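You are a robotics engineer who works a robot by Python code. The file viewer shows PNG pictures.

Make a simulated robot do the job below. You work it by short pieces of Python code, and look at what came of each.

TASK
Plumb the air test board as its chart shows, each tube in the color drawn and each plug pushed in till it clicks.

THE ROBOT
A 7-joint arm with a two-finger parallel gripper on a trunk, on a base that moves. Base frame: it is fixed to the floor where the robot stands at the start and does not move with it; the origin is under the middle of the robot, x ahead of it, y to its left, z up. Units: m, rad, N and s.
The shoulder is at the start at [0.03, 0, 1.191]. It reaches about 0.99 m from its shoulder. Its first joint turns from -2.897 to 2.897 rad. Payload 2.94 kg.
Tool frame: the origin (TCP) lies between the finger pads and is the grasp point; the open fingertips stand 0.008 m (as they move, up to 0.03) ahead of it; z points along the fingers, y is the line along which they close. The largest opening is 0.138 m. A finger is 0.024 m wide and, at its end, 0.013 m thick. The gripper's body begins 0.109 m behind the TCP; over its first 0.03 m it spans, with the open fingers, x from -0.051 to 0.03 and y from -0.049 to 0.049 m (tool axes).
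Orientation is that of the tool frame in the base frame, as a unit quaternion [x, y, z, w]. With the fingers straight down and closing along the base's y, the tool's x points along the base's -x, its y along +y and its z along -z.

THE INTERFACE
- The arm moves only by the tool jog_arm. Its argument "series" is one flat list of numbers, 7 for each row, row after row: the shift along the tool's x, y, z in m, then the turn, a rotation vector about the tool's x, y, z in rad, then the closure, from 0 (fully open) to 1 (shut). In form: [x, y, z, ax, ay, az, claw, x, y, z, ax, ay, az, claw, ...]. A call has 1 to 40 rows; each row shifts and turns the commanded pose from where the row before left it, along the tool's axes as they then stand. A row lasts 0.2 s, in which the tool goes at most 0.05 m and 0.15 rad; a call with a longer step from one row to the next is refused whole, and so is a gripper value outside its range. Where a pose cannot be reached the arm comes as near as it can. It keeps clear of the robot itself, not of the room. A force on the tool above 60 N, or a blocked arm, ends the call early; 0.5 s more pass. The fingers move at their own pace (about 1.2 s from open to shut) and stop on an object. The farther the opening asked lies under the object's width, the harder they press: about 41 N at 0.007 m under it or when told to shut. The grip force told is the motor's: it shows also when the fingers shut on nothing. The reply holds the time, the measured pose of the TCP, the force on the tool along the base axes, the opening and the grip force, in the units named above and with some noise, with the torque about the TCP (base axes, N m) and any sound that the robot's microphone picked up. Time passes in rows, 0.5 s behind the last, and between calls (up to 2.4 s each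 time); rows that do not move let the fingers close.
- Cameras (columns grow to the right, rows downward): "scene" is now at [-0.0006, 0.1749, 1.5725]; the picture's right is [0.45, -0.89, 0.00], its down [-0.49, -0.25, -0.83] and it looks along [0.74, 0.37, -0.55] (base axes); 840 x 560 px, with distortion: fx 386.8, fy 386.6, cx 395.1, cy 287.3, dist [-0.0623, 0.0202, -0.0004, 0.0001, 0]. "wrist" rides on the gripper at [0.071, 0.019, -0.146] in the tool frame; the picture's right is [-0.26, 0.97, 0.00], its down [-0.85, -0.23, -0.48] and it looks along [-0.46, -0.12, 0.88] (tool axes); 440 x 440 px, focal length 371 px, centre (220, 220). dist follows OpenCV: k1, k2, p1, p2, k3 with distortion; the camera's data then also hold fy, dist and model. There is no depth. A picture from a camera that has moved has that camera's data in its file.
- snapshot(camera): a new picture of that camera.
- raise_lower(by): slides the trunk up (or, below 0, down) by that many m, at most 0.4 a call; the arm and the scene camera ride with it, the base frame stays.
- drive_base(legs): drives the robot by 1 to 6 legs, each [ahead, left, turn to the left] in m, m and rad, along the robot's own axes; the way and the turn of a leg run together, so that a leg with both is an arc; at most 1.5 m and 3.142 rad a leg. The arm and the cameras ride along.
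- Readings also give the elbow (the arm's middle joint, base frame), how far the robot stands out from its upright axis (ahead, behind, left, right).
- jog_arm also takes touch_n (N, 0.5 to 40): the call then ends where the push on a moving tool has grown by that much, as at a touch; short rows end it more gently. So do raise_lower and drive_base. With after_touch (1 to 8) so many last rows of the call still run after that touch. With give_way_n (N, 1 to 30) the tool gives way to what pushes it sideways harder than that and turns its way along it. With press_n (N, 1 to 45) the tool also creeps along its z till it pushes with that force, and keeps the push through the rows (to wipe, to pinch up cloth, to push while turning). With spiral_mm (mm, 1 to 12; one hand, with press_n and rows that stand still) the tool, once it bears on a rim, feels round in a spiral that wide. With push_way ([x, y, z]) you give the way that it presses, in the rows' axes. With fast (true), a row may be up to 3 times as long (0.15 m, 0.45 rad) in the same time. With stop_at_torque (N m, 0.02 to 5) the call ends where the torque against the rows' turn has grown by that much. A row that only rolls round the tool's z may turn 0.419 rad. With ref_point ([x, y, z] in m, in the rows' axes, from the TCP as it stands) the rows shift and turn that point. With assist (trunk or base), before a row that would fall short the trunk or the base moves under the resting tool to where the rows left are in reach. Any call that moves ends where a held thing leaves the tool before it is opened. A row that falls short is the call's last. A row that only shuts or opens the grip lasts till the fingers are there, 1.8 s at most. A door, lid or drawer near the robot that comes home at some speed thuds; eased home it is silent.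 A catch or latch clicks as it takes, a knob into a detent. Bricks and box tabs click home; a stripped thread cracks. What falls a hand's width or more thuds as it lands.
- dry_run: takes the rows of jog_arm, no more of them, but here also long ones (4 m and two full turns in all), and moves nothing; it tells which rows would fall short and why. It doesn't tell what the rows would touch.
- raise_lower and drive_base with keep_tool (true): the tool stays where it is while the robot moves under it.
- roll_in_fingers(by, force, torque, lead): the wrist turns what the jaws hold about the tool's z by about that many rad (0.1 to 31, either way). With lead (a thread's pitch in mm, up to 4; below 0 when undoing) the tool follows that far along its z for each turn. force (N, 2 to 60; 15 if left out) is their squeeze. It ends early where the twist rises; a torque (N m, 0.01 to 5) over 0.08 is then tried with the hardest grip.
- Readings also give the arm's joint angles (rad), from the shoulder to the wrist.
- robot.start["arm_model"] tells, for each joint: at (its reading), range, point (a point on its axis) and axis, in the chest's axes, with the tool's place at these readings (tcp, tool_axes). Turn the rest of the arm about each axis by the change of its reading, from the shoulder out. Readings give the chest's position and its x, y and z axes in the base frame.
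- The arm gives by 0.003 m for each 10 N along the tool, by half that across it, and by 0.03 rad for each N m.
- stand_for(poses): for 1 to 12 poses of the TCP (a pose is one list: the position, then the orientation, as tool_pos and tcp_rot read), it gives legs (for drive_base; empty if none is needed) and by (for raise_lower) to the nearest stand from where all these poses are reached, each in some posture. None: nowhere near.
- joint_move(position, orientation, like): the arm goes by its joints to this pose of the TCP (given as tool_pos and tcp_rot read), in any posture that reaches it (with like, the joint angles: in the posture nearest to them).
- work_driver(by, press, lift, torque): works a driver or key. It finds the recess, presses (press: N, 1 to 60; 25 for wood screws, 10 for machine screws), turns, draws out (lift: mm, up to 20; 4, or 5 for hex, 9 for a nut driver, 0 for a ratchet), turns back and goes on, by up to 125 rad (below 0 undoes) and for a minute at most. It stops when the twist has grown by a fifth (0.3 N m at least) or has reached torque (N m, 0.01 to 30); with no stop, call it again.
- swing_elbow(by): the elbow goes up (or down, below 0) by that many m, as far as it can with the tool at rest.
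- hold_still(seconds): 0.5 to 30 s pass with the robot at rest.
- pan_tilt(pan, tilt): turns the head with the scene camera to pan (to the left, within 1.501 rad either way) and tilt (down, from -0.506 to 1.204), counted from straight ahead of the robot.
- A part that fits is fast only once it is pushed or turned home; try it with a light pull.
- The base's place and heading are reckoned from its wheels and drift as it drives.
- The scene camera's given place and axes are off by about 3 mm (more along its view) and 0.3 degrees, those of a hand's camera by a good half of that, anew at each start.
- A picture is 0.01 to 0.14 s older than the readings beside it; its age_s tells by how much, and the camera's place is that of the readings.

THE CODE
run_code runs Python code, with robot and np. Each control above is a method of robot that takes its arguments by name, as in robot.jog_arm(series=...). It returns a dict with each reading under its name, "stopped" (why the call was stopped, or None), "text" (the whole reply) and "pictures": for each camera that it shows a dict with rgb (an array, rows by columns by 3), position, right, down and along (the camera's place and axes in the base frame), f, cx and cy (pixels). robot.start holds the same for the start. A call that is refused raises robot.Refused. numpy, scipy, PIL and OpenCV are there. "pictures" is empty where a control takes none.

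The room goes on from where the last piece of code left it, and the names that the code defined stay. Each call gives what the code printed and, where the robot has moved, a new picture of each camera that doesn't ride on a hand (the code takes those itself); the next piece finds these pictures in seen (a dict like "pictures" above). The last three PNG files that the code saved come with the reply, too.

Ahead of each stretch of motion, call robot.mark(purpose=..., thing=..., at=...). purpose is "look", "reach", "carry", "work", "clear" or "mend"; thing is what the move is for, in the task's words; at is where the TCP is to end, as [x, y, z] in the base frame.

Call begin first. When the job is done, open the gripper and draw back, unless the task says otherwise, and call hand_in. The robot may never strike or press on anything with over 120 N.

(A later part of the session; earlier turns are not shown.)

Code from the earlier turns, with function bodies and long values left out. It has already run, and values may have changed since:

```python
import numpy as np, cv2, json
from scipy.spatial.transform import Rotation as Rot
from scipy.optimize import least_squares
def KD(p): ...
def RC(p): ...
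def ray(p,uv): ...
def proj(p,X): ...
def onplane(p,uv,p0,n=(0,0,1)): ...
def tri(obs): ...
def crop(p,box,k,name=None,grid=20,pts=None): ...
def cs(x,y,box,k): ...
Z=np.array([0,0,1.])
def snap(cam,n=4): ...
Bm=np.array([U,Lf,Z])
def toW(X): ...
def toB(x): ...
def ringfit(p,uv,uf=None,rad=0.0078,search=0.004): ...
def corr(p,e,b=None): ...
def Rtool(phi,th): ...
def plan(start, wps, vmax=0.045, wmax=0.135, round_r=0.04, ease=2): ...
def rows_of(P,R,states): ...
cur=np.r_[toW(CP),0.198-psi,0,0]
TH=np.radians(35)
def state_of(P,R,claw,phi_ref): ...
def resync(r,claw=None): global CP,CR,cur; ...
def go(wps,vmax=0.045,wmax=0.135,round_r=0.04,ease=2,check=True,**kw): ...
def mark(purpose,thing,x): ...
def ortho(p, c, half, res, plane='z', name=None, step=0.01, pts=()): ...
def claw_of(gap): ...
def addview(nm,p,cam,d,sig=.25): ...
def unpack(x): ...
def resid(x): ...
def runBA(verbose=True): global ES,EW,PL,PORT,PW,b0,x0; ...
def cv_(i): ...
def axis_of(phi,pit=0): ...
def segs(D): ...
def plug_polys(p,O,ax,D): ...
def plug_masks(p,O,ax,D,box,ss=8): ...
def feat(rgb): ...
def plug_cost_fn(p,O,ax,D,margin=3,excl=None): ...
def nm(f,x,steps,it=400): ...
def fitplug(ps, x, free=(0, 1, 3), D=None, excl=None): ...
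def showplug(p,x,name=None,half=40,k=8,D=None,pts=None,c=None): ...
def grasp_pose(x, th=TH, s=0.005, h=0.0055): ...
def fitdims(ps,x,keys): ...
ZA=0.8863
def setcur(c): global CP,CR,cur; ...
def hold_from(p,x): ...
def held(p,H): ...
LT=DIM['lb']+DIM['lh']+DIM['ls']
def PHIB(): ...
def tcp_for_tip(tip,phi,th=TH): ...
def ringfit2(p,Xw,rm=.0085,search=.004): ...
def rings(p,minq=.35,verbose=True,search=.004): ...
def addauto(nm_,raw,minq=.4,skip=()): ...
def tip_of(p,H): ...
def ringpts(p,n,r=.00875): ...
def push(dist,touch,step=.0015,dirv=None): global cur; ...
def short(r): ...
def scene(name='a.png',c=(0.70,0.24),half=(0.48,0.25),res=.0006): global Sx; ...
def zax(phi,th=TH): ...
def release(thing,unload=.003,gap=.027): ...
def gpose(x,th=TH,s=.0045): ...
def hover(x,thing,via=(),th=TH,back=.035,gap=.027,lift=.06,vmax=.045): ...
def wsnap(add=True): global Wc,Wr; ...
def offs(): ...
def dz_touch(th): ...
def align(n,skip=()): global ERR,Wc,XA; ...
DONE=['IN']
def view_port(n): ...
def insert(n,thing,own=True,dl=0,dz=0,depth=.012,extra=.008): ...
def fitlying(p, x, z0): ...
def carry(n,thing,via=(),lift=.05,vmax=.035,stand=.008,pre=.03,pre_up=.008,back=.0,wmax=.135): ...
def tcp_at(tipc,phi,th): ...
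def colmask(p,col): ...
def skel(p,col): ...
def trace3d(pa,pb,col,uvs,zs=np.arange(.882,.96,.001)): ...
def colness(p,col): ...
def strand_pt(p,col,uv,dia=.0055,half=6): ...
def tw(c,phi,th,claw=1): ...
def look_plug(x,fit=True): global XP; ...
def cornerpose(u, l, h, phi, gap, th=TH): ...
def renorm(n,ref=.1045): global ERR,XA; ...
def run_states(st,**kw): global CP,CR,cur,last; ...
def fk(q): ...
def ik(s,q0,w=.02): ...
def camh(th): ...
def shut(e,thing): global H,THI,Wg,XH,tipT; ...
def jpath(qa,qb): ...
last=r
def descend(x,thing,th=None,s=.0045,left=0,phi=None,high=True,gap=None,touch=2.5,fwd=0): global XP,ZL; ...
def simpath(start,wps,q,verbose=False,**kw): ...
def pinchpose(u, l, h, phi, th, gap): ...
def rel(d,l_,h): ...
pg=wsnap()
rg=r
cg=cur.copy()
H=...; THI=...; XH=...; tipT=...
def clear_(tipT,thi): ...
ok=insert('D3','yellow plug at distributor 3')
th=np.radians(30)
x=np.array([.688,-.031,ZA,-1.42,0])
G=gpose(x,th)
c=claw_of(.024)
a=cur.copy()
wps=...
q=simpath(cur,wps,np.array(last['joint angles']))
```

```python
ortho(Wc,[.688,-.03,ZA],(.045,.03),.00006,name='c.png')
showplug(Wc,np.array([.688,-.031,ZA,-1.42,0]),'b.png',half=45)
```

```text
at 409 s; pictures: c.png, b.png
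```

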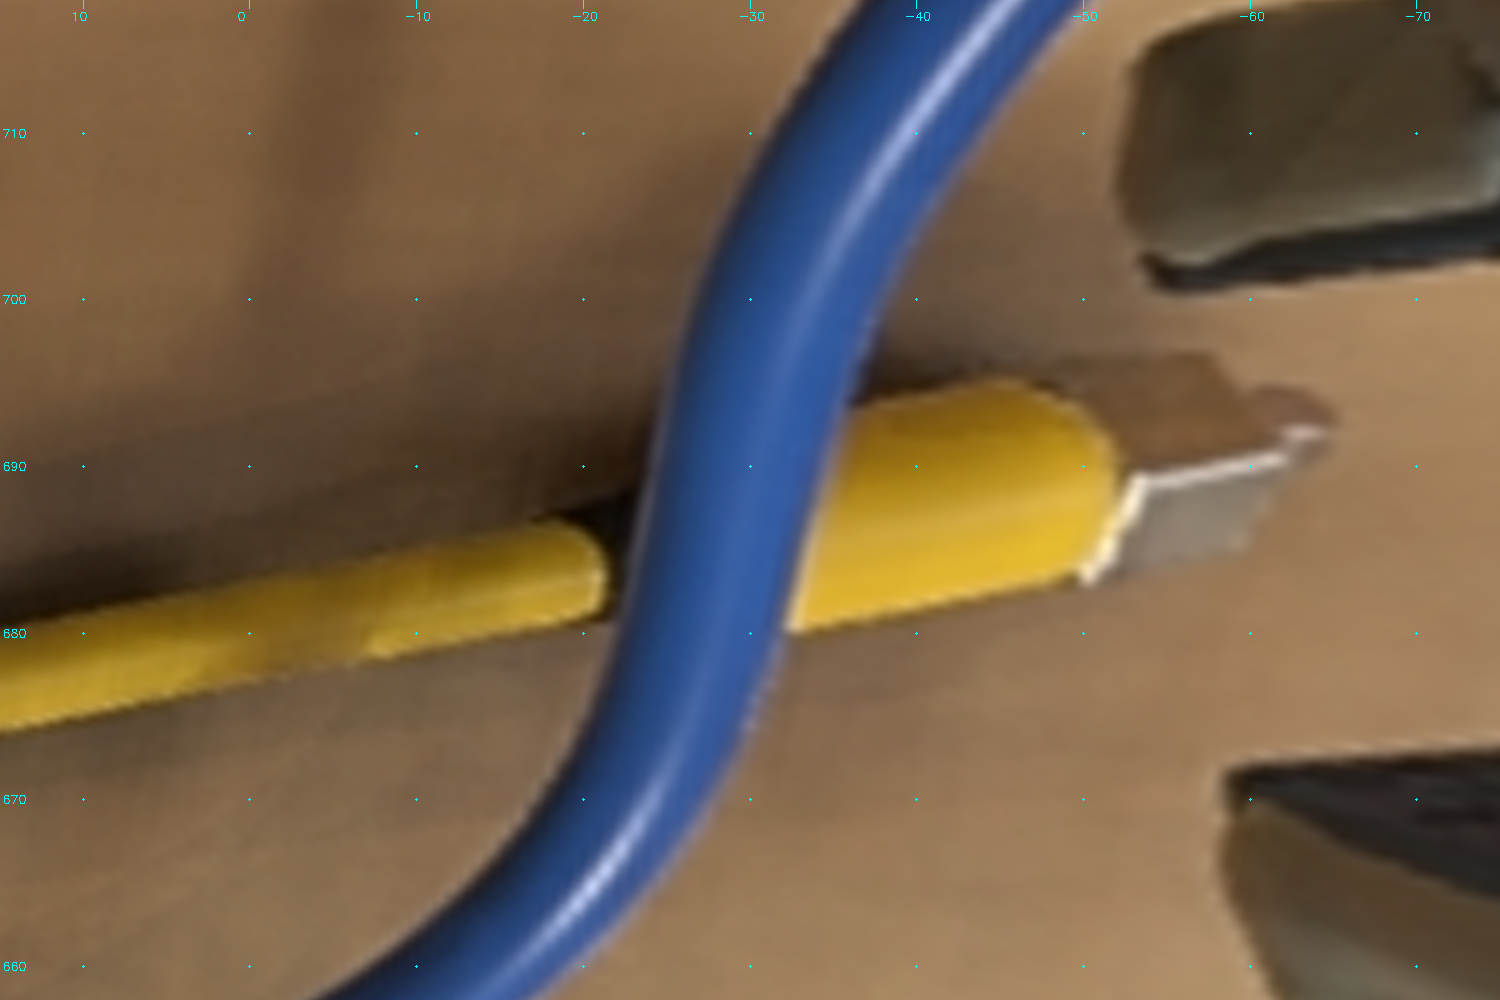

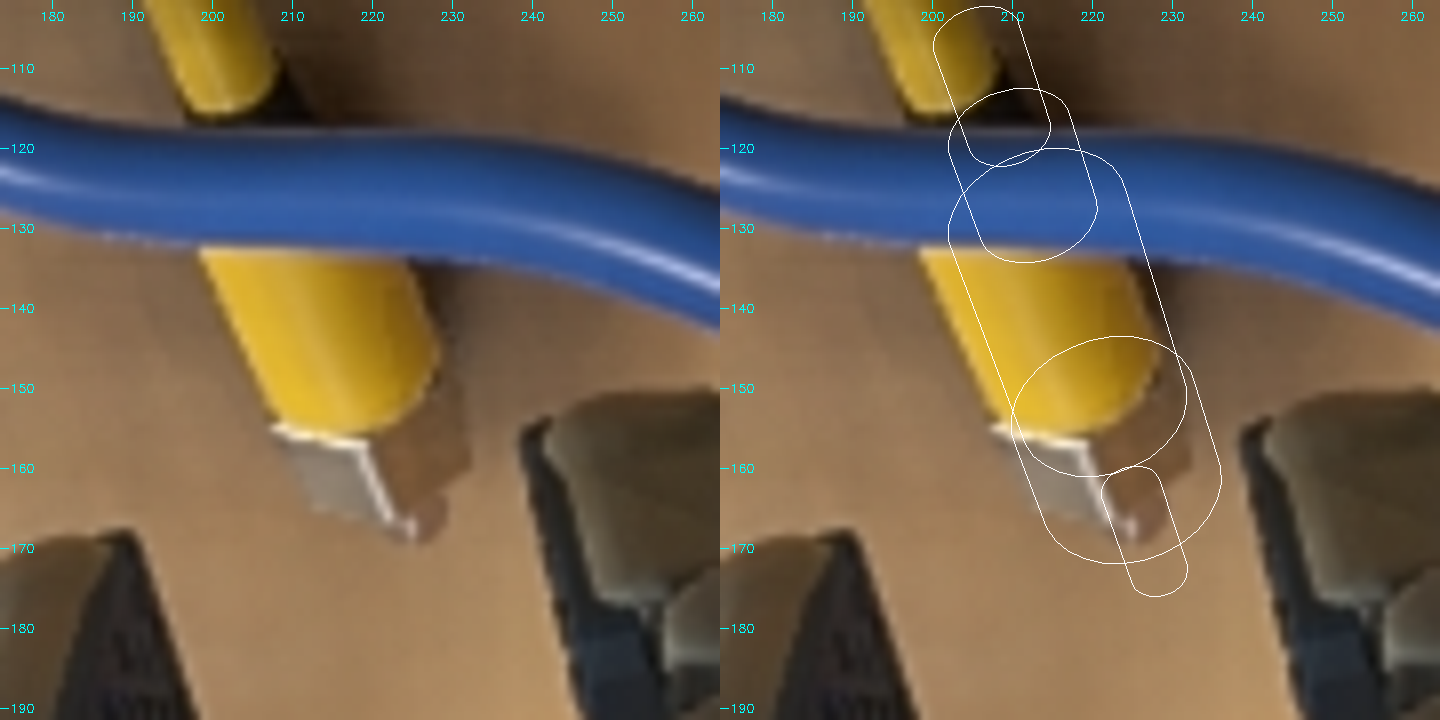

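```python
if '_pcf' not in globals(): _pcf=plug_cost_fn
def plug_cost_fn(p,O,ax,D,margin=3,excl=None):
    im=p['rgb'].astype(float);m=(im[...,2]>1.55*im[...,0]+8)&(im[...,2]>1.3*im[...,1])
    m=cv2.dilate(m.astype(np.uint8),np.ones((5,5),np.uint8))>0
    return _pcf(p,O,ax,D,margin,m if excl is None else m|excl)
XP,c=fitlying(Wc,[.6853,-.0265,ZA,-1.36,0],ZA);print(XP,c)
if np.linalg.norm(XP[:2]-[.6853,-.0265])<.003 and abs(XP[3]+1.36)<.1:
    ok,e=descend(XP,'other yellow plug',gap=.024);print(ok,e)
    if ok: okg=shut(e,'other yellow plug');print(okg,THI,clear_(tipT,THI))
```

```text
[ 0.6854 -0.0263  0.8864 -1.3887 -0.0044] 0.42296068277135607
t 411.4 tcp [ 0.6864 -0.0268  0.9115] err mm [-1.6 -3.6  3.4] rot [ 0.001 -0.005  0.004] F [-0.1  0.7  0.3] M [-0.03  0.03  0.01] gap 0.0235 0.1 
   q [0.487, 0.915, 0.435, 1.599, -1.227, 0.869, 2.059] elb [0.4  0.08 1.39] chest z 1.1882 ['stopped in row 12: the force on the tool changed by as much as was asked; the commanded pose now lies on the r']
   touch True plug axis z by touch 0.8865
   plug [ 0.6843 -0.0197  0.8937 -1.406  -0.2496] cost 0.63 want shift (along,left) mm [-7.5 -0.9] yaw diff -0.017
False [-0.0075 -0.0009]
at 411 s; pictures: scene, b.png, a.png
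```

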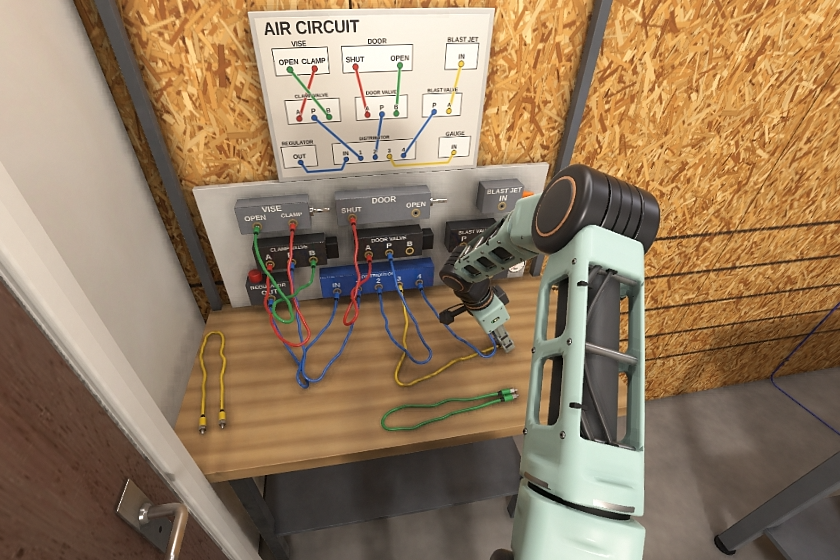

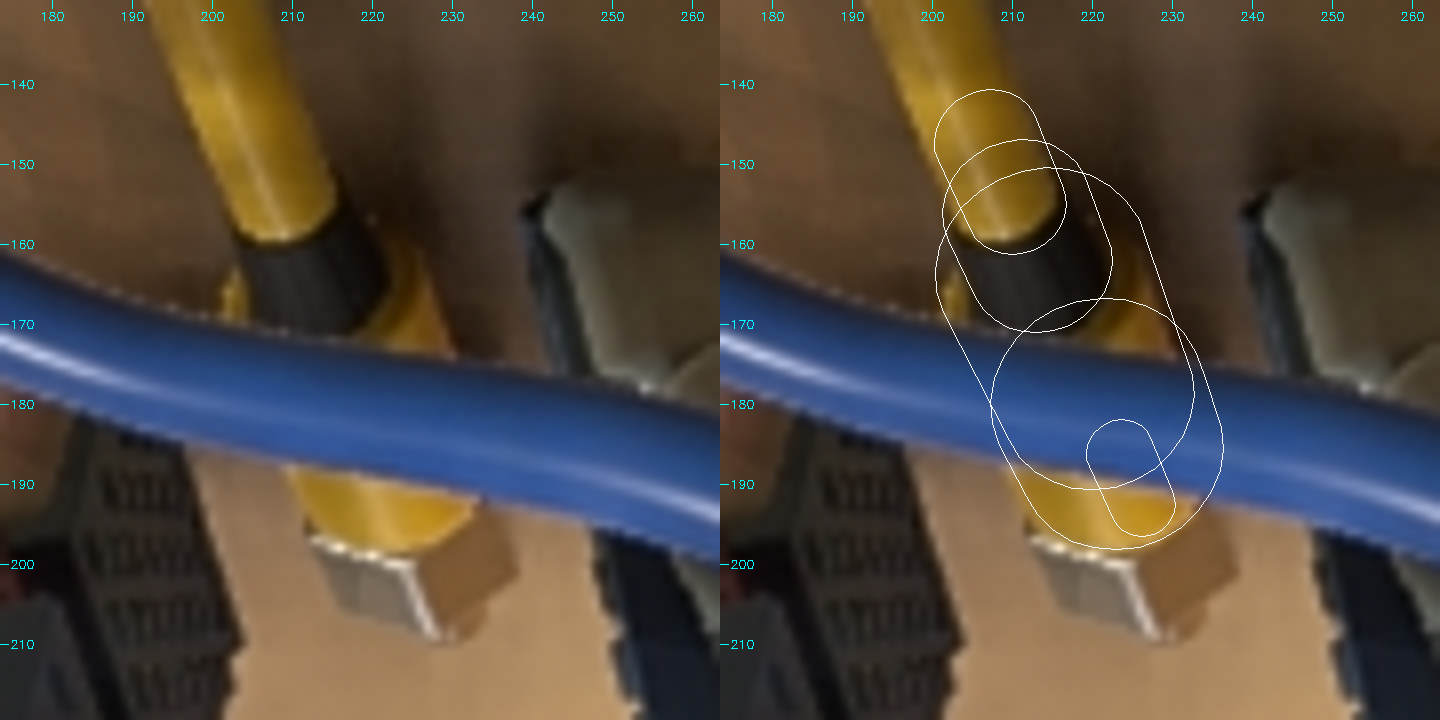

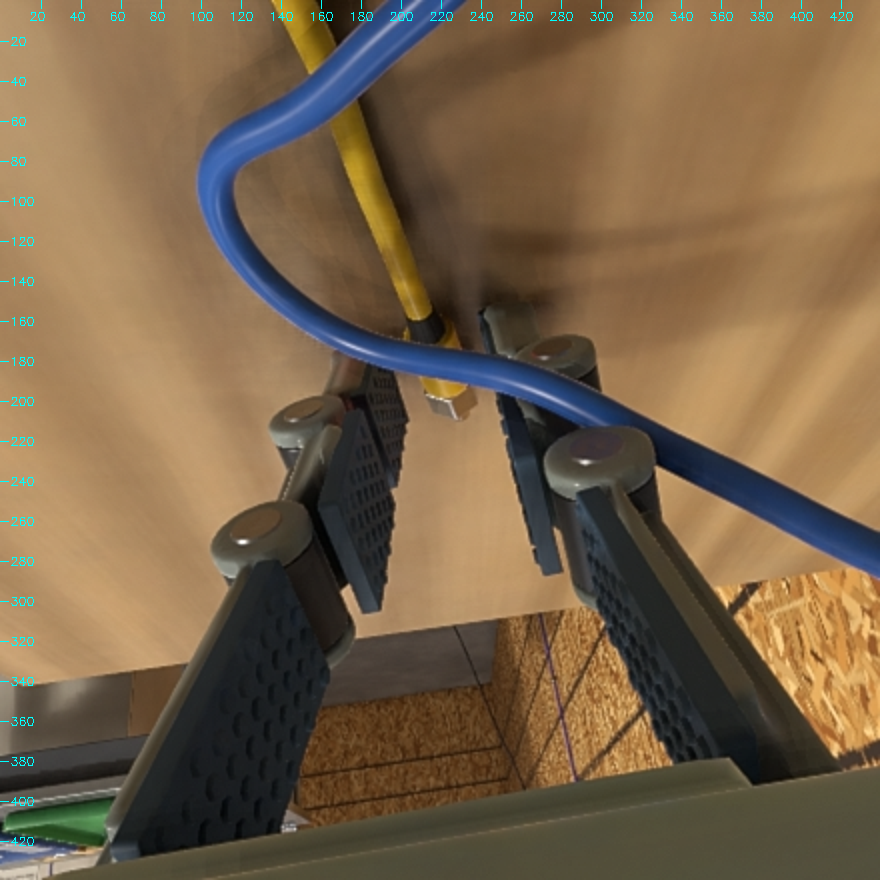

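```python
XP=np.array([.6854,-.0263,.8864,cur[3],0])
def shut_blind():
    global pg,rg,cg
    b=cur.copy();b[2]+=.0003;b[5]=1
    rg=run_states(np.array([b,b]));pg=wsnap();cg=cur.copy()
    return .0105<rg['finger_gap']<.0145
def refit(p,dz=0):
    global XH,H,THI,tipT
    pv=dict(pg);pv['rgb']=p['rgb'];x=XP.copy();x[3]=cg[3];lf=np.cross(Z,axis_of(cg[3]))
    zn=pg['position'][2]-camh(cg[4])-dz+max(0,-x[4])*.028
    d=toW(pg['position'])-x[:3];print('z by camera %.4f, before %.4f'%(zn,x[2]));x[:3]+=d/d[2]*(zn-x[2])
    P=toW(np.array(rg['tool_pos']));x[:3]+=lf*((P-x[:3])@lf)
    XH,c=fitplug([pv],x,free=(0,1));H=hold_from(pv,XH);xf,c2=fitplug([pv],XH,free=(0,1,4))
    Rm=Bm@Rot.from_quat(rg['tcp_rot']).as_matrix();THI=cg[4]-XH[4]
    tipT=Rm.T@(XH[:3]+axis_of(XH[3],XH[4])*LT-P);print('held',XH,'cost %.2f'%c,'free pitch %.3f'%xf[4],'tip in tool',tipT,'clear',clear_(tipT,THI));tipT[1]=0
    showplug(pv,XH,'c.png',half=45)
if shut_blind():
    THI=cur[4];tipT=np.array([-.0185,0,.047])
    pb=PHIB();nb=axis_of(pb);T=tcp_for_tip(PW['GI']-nb*.011,pb,THI)-offs();mark('carry','yellow tube to gauge IN',T)
    go([np.r_[cur[:3]+[.002,-.015,.02],cur[3:]],np.r_[.745,-.10,.955,-.75,THI,1],np.r_[T-nb*.03+Z*.006,pb,THI,1],np.r_[T,pb,THI,1]],vmax=.025,wmax=.12,ease=3,round_r=.03)
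    refit(wsnap());align('GI')
```

```text
t 412.4 tcp [ 0.6864 -0.0268  0.9115] err mm [-2.7 -3.  -2.2] rot [ 0.004 -0.005  0.005] F [0.5 0.7 1.1] M [-0.02 -0.03  0.02] gap 0.0124 40.1 
   q [0.487, 0.915, 0.435, 1.599, -1.227, 0.869, 2.059] elb [0.4  0.08 1.39] chest z 1.1882 []
t 416.3 tcp [ 0.8484 -0.0742  0.9674] err mm [-3.3 -2.3 -0.7] rot [ 0.002 -0.001  0.006] F [-0.3  0.7 -0.1] M [ 0.02 -0.01 -0.03] gap 0.0124 40.4 
   q [0.873, 1.265, 1.021, 1.038, -1.004, 0.766, -0.007] elb [ 0.37 -0.04  1.28] chest z 1.1882 []
z by camera 0.8864, before 0.8864
held [ 0.6846 -0.0301  0.8864 -1.3887  0.    ] cost 0.68 free pitch 0.006 tip in tool [-0.0231 -0.0028  0.0421] clear 0.015718938793401895
   ring GI d(l,z) mm [-1.8 -0.9] q 0.33 r 8.77 w 3.98
rms 0.33 ew [-0.0012  0.0002  0.0023 -0.0006  0.0028 -0.0002] 
plane [ 0.9042  0.0164 -0.001 ] [0.0008 0.0014 0.0018] rows [0.9342 1.0394 1.1444] [0.0014 0.0013 0.0013]
   own ring d(l,z) [-0.1 -0.1] q 0.33 r 8.77
   port-tip (ahead,left,up) mm [11.3  0.1 -4.8] yaw,pitch [ 0.002 -0.002] | refit in hand d [ 0.  0. -0.] 0.011 cost 0.68
at 417 s; pictures: scene, c.png, b.png, a.png
```

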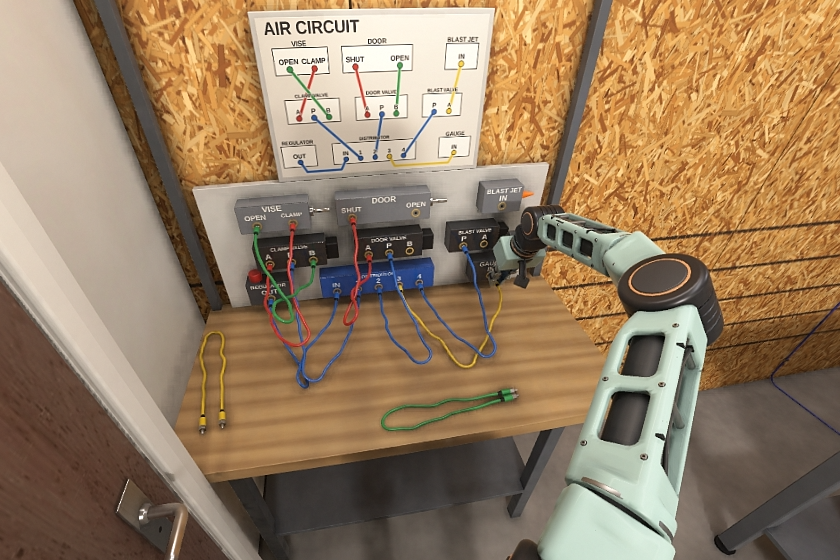

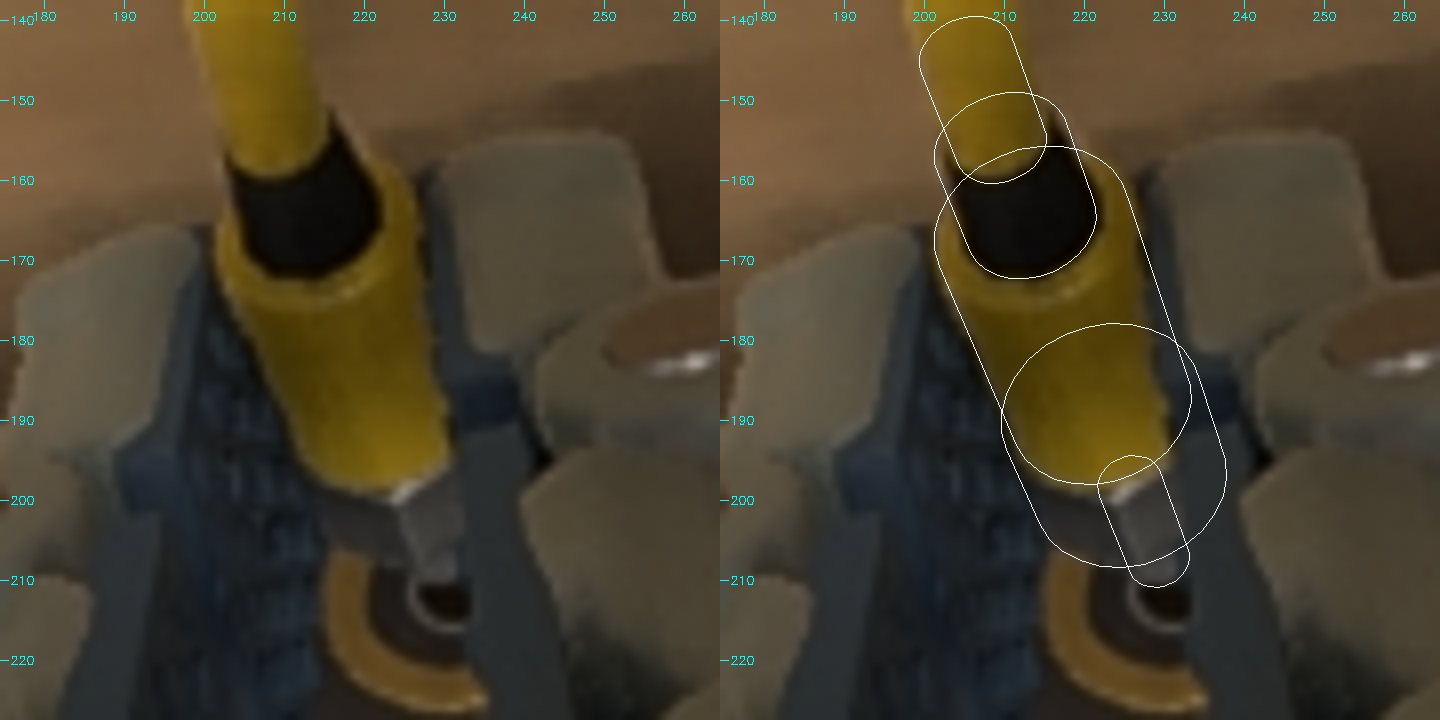

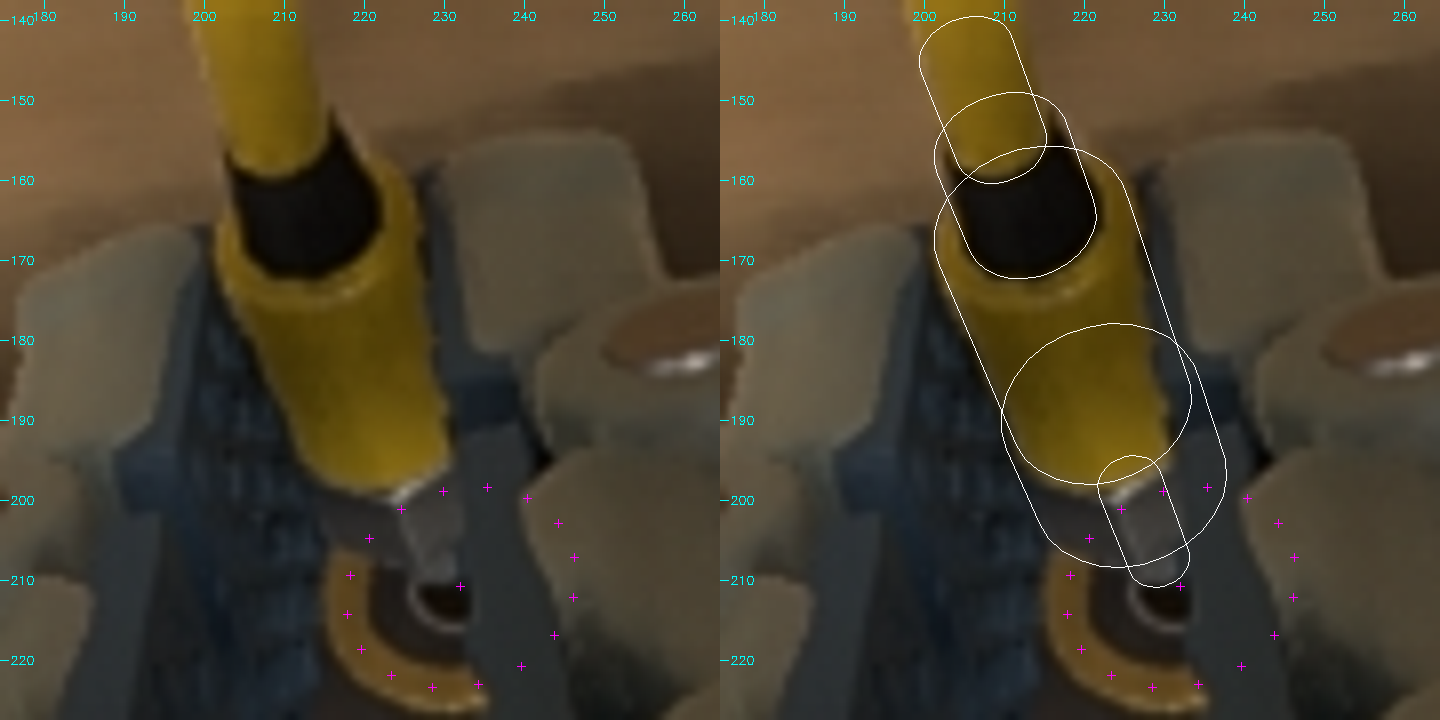

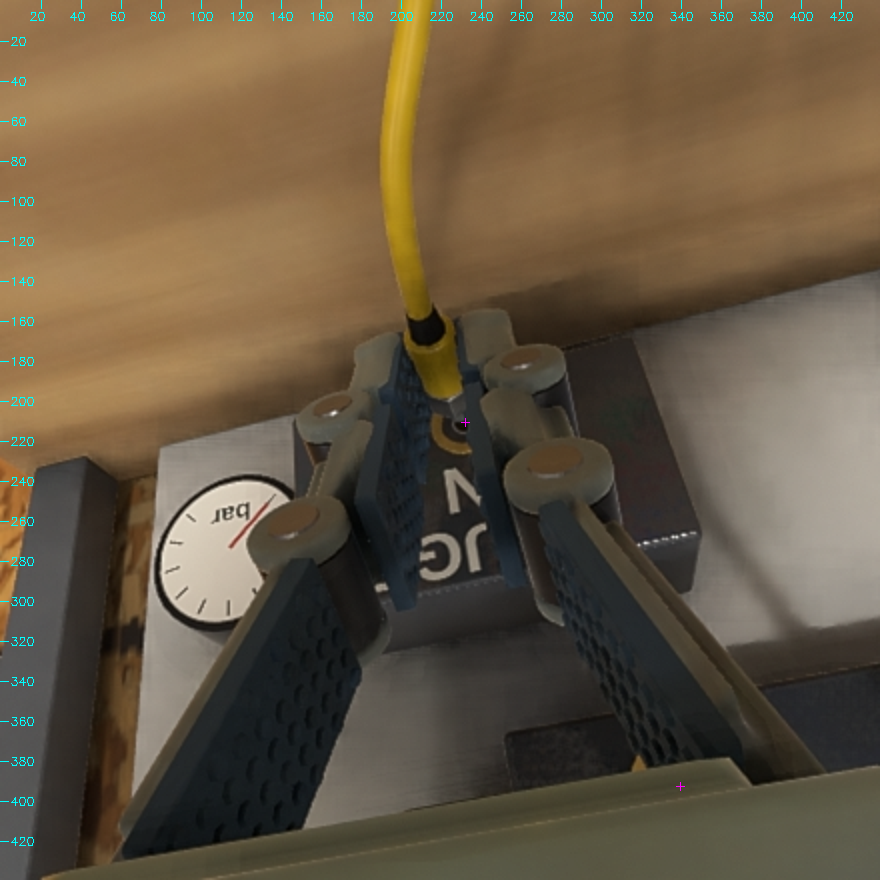

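```python
ok=insert('GI','yellow plug at gauge IN',dz=-.0005);print(ok,DONE)
scene('s.png')
```

```text
correcting (left,up) mm [ 0.  -6.1]
t 419.0 tcp [ 0.8649 -0.0743  0.9591] err mm [-4.  -2.1 -2.9] rot [0.001 0.003 0.002] F [-0.9 -1.1  0.4] M [-0.01  0.06 -0.07] gap 0.0124 41.2 
   q [0.817, 1.309, 1.021, 0.929, -0.991, 0.798, -0.047] elb [ 0.39 -0.03  1.26] chest z 1.1882 []
   depth mm 5.3
t 421.1 tcp [ 0.874  -0.0747  0.9601] err mm [-9.  -2.3 -1.9] rot [0.001 0.018 0.003] F [-16.1   1.5   0.8] M [-0.03  0.38  0.03] gap 0.0124 41.0 
   q [0.766, 1.34, 1.026, 0.822, -0.974, 0.852, -0.094] elb [ 0.4  -0.02  1.25] chest z 1.1892 ['heard: snap']
   depth mm 14.3
t 422.2 tcp [ 0.8725 -0.0752  0.9593] err mm [-0.2 -3.  -2.7] rot [-0.001 -0.005  0.001] F [ 5.4 -2.5 -1.9] M [-0.06 -0.06 -0.09] gap 0.0124 40.9 
   q [0.805, 1.328, 1.044, 0.894, -1.014, 0.81, -0.052] elb [ 0.39 -0.03  1.26] chest z 1.1888 ['mean force: [5.84, -0.62, -3.06]']
   pull 5.6 N, came back 1.4 mm
True ['IN', 'RO', 'CP', 'D1', 'CA', 'VC', 'CB', 'VO', 'D2', 'DP', 'DA', 'DS', 'D4', 'BP', 'D3', 'GI']
at 422 s; pictures: scene, b.png, s.png
```

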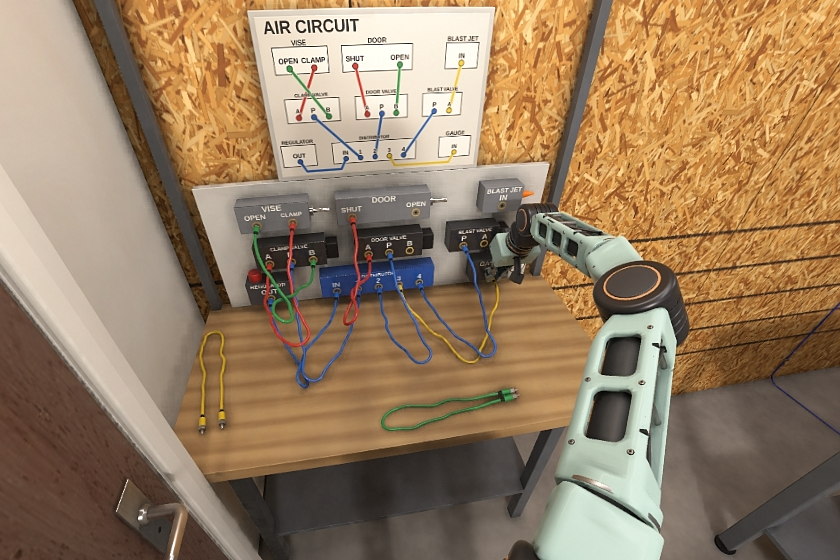

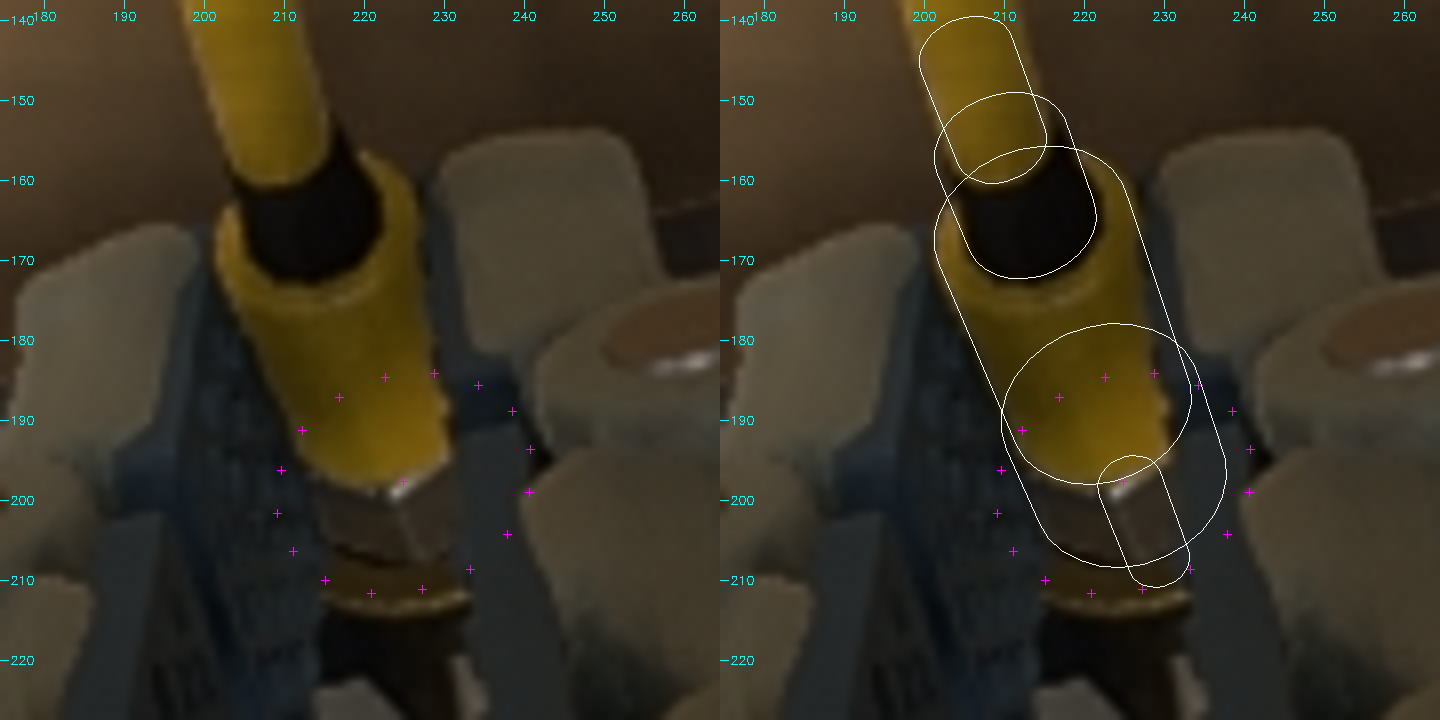

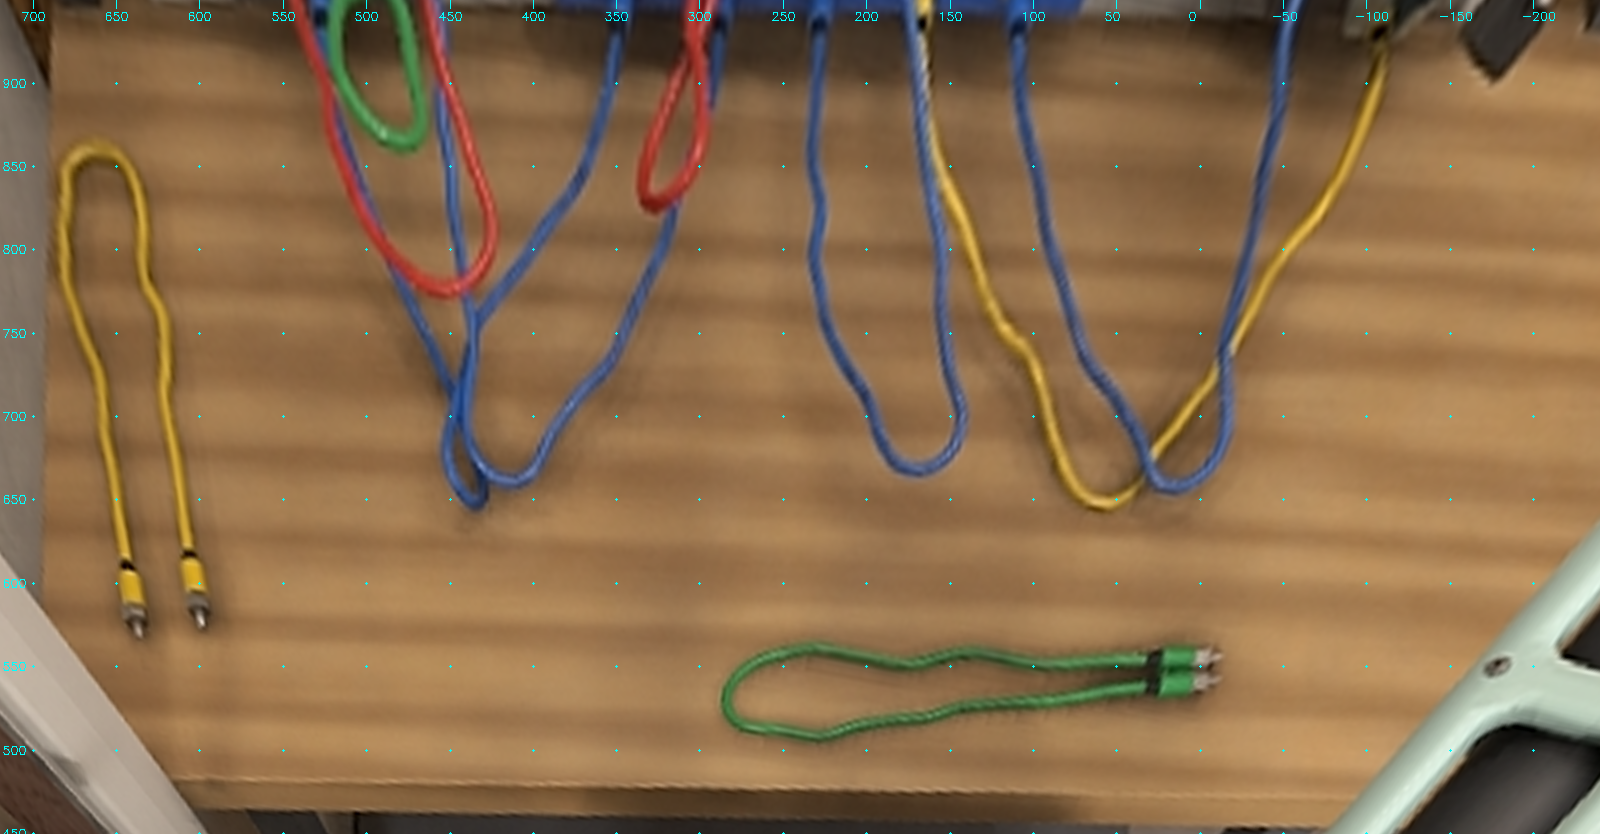

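```python
release('yellow plug at gauge IN',unload=.004,gap=.024)
off=offs()*0
Hh=cornerpose(.5535,.088,.03,-1.56,.0105)
a=cur.copy();a[:3]-=zax(a[3],a[4])*.05
wps=[a,np.r_[.72,-.09,1.06,-.5,TH,Hh[5]],np.r_[.58,.06,1.03,-1.4,TH,Hh[5]],np.r_[Hh[:3]+Z*.02,Hh[3:]],Hh]
q=simpath(cur,wps,np.array(last['joint angles']));print(q.round(2))
mark('reach','green plug',gpose(np.array([.5537,.0245,ZA,-1.56,0])));go(wps,vmax=.045)
wsnap();crop(Wc,(0,0,440,440),2,'a.png');ortho(Wc,[.545,.06,.883],(.075,.05),.0001,name='c.png')
```

```text
t 423.0 tcp [ 0.8742 -0.0741  0.9604] err mm [-2.6 -1.8 -1.6] rot [0.001 0.003 0.002] F [-0.2 -0.7  0.4] M [-0.   -0.01 -0.02] gap 0.024 0.0 
   q [0.789, 1.337, 1.047, 0.86, -1.005, 0.833, -0.068] elb [ 0.4  -0.02  1.26] chest z 1.1888 []
 rows 16 worst err 0.000 qmin [ 0.36  0.5   0.55  0.9  -1.33  0.5  -0.04] qmax [ 1.02  1.31  1.05  2.06 -1.    1.05  2.63]
[ 0.36  0.71  0.55  2.05 -1.24  1.04  2.63]
t 426.7 tcp [0.549  0.0913 0.9359] err mm [-4.4 -4.1 -4.8] rot [-0.001 -0.     0.008] F [ 0.3 -0.3 -0.2] M [ 0.02 -0.    0.03] gap 0.0113 0.0 
   q [0.356, 0.705, 0.541, 2.073, -1.253, 1.03, 2.641] elb [0.38 0.14 1.44] chest z 1.1892 []
at 427 s; pictures: scene, a.png, c.png
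```

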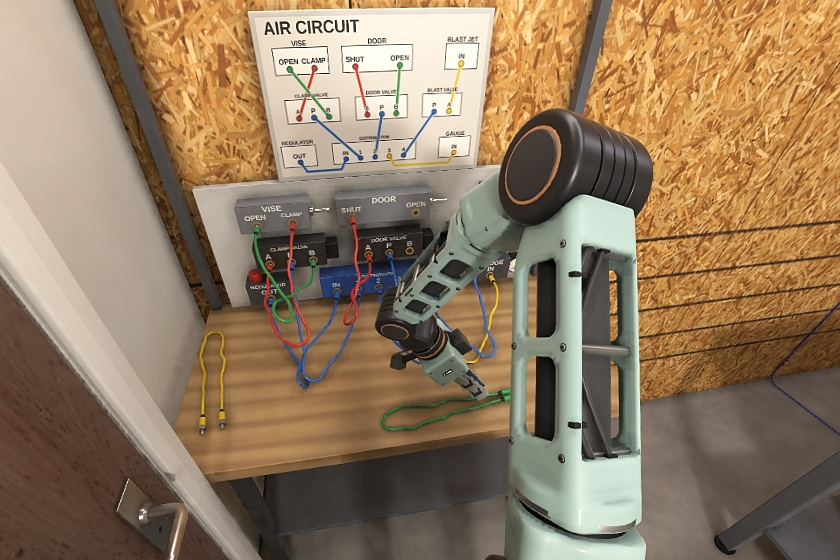

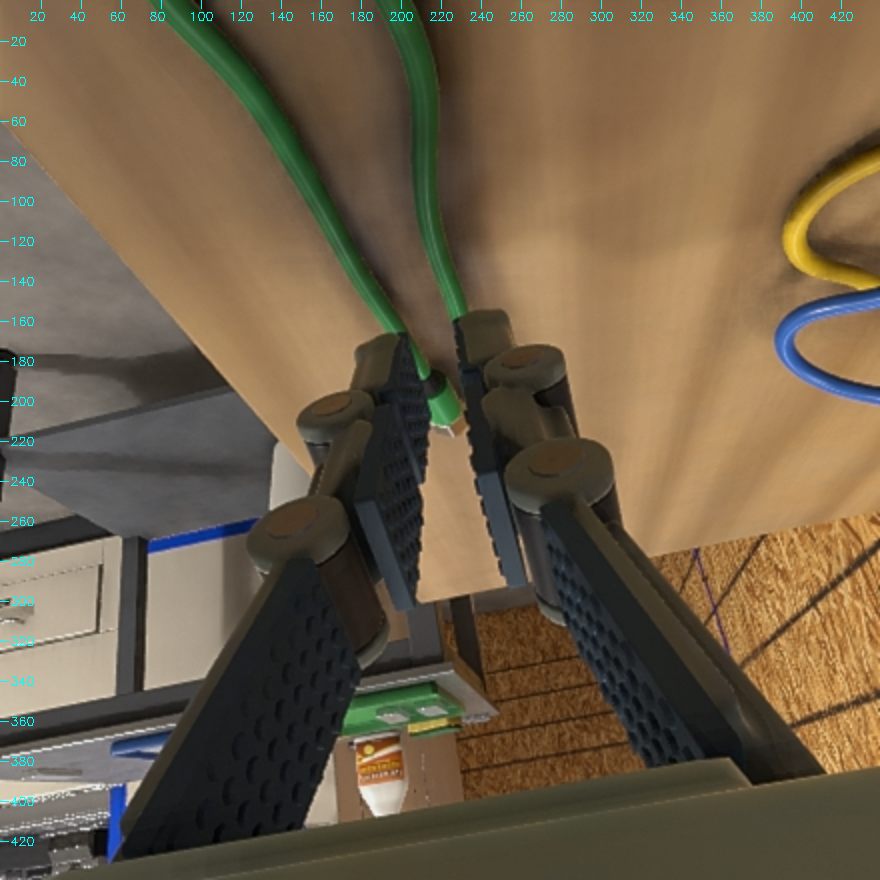

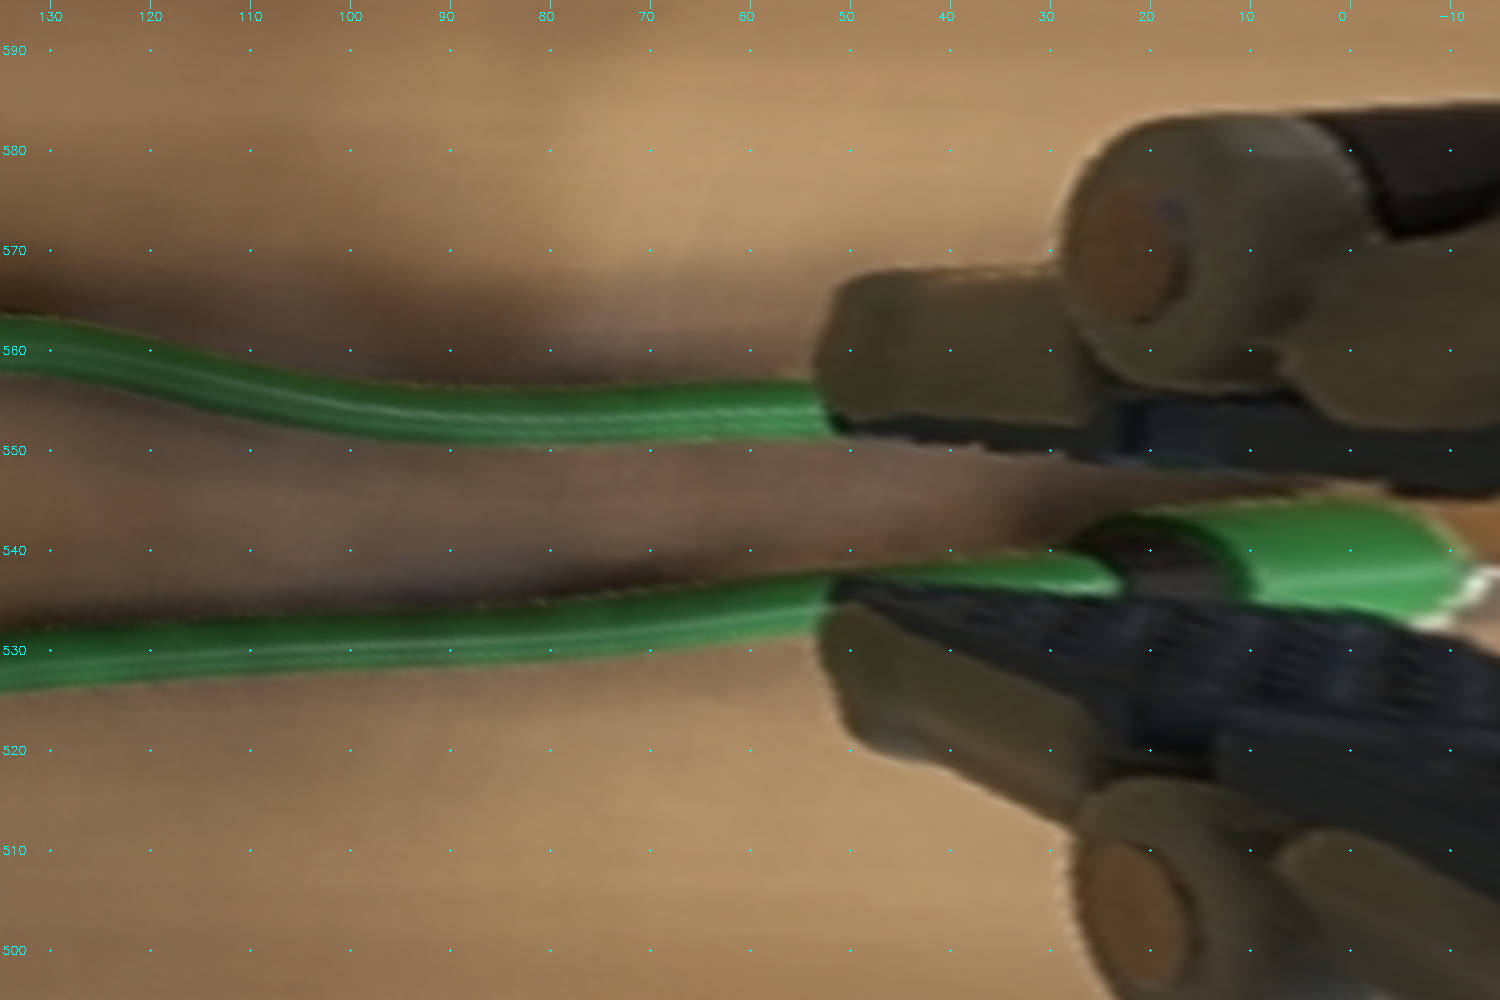

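```python
a=cur.copy();a[:3]+=[.0055,0,-.012];b=a.copy();b[2]-=.0108
r=run_states(plan(cur,[a,b],vmax=.005,ease=0,round_r=.006),touch_n=3)
if not r['stopped']:
    c=cur.copy();c[5]=claw_of(.046);c[2]+=.0008
    run_states(np.array([c,c,c]))
wsnap();XP,cst=fitlying(Wc,[.5545,.022,ZA,-1.55,0],ZA);print(XP,cst)
showplug(Wc,XP,'b.png',half=45);crop(Wc,(0,0,440,440),2,'a.png')
```

```text
t 428.0 tcp [0.5549 0.0918 0.9147] err mm [-4.  -3.6 -3.2] rot [-0.001  0.001 -0.002] F [ 0.1 -0.4 -0.2] M [0.01 0.02 0.02] gap 0.0113 0.1 
   q [0.33, 0.768, 0.51, 2.04, -1.283, 1.021, 2.676] elb [0.39 0.14 1.43] chest z 1.1891 []
t 429.2 tcp [0.5562 0.0923 0.9151] err mm [-2.7 -3.  -3.6] rot [-0.001  0.     0.   ] F [-0.1  0.5  0.5] M [-0.02  0.01  0.01] gap 0.0461 0.2 
   q [0.33, 0.764, 0.511, 2.04, -1.281, 1.023, 2.674] elb [0.39 0.14 1.43] chest z 1.1891 ['mean force: [-0.18, 0.1, 0.25]']
[ 0.5548  0.0243  0.8867 -1.5788 -0.0141] 0.423577309824079
at 429 s; pictures: scene, b.png, a.png
```

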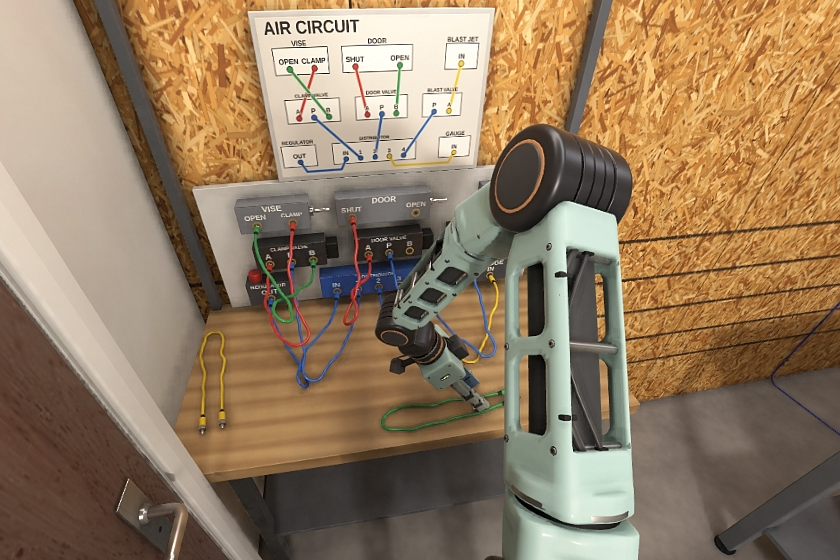

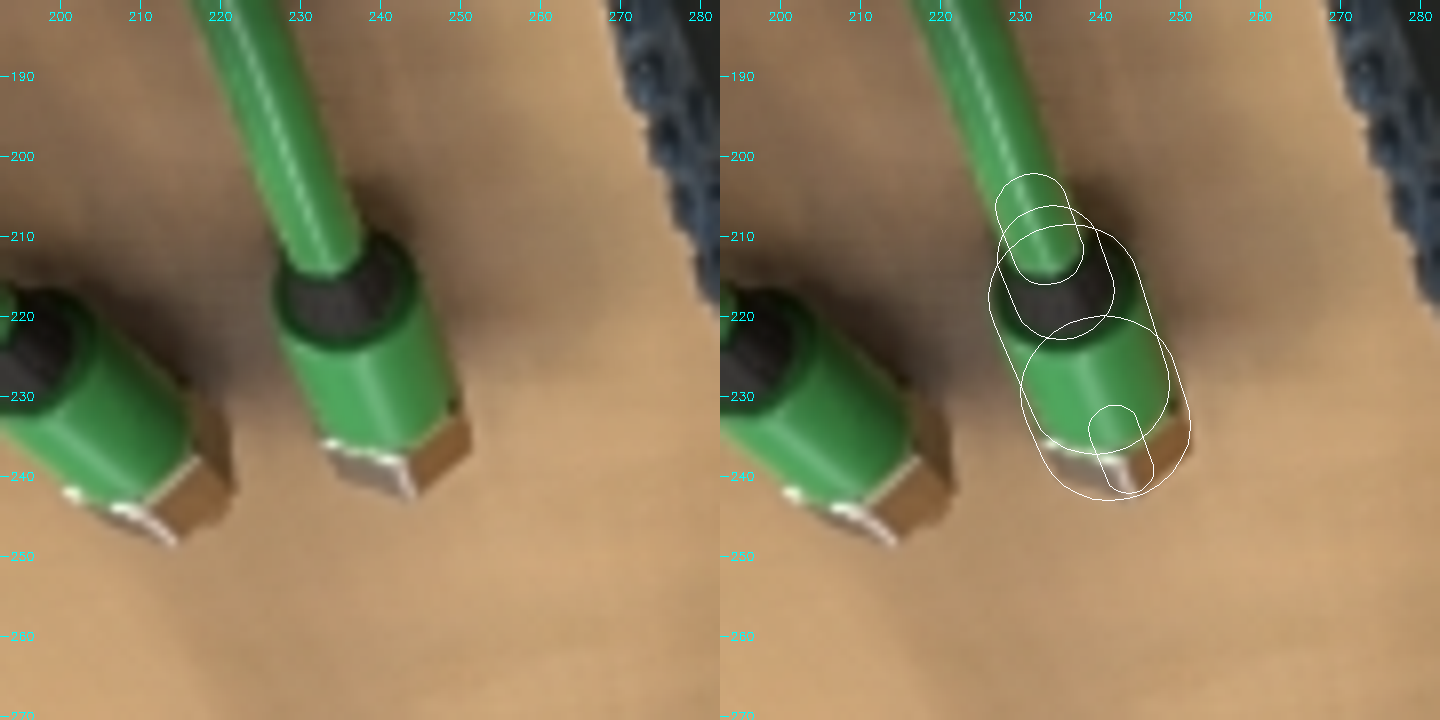

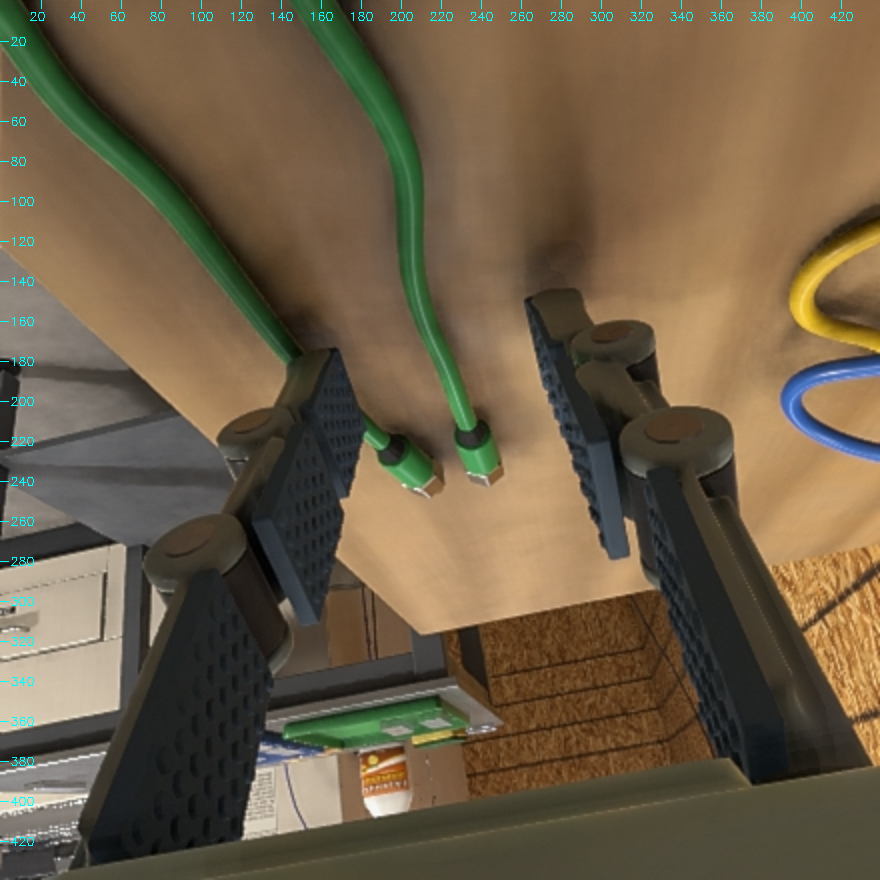

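```python
c0=cur.copy()
def rl(du,dl,dz,gap): return np.r_[c0[:3]+[du,dl,dz],c0[3:5],claw_of(gap)]
run_states(np.array([rl(0,-.008,0,.019),rl(0,-.02,0,.019),rl(0,-.032,-.001,.019),rl(0,-.036,-.0033,.019),rl(0,-.036,-.004,.05),rl(0,-.036,-.0045,.05),rl(0,-.036,-.0045,.05)]))
wsnap();XP,cst=fitlying(Wc,XP,ZA);print(XP,cst)
crop(Wc,(0,0,440,440),2,'a.png');ortho(Wc,[.545,.03,ZA],(.06,.04),.0001,name='c.png')
```

```text
t 431.1 tcp [0.5563 0.0564 0.9122] err mm [-2.6 -3.  -2. ] rot [-0.001  0.001 -0.002] F [ 0.8  0.9 -0.6] M [ 0.04  0.03 -0.01] gap 0.0504 0.1 
   q [0.396, 0.768, 0.489, 2.039, -1.33, 0.984, 2.637] elb [0.39 0.12 1.43] chest z 1.1891 []
[ 0.5552  0.0242  0.8863 -1.5809  0.0079] 0.48546027234680694
at 431 s; pictures: scene, a.png, c.png
```

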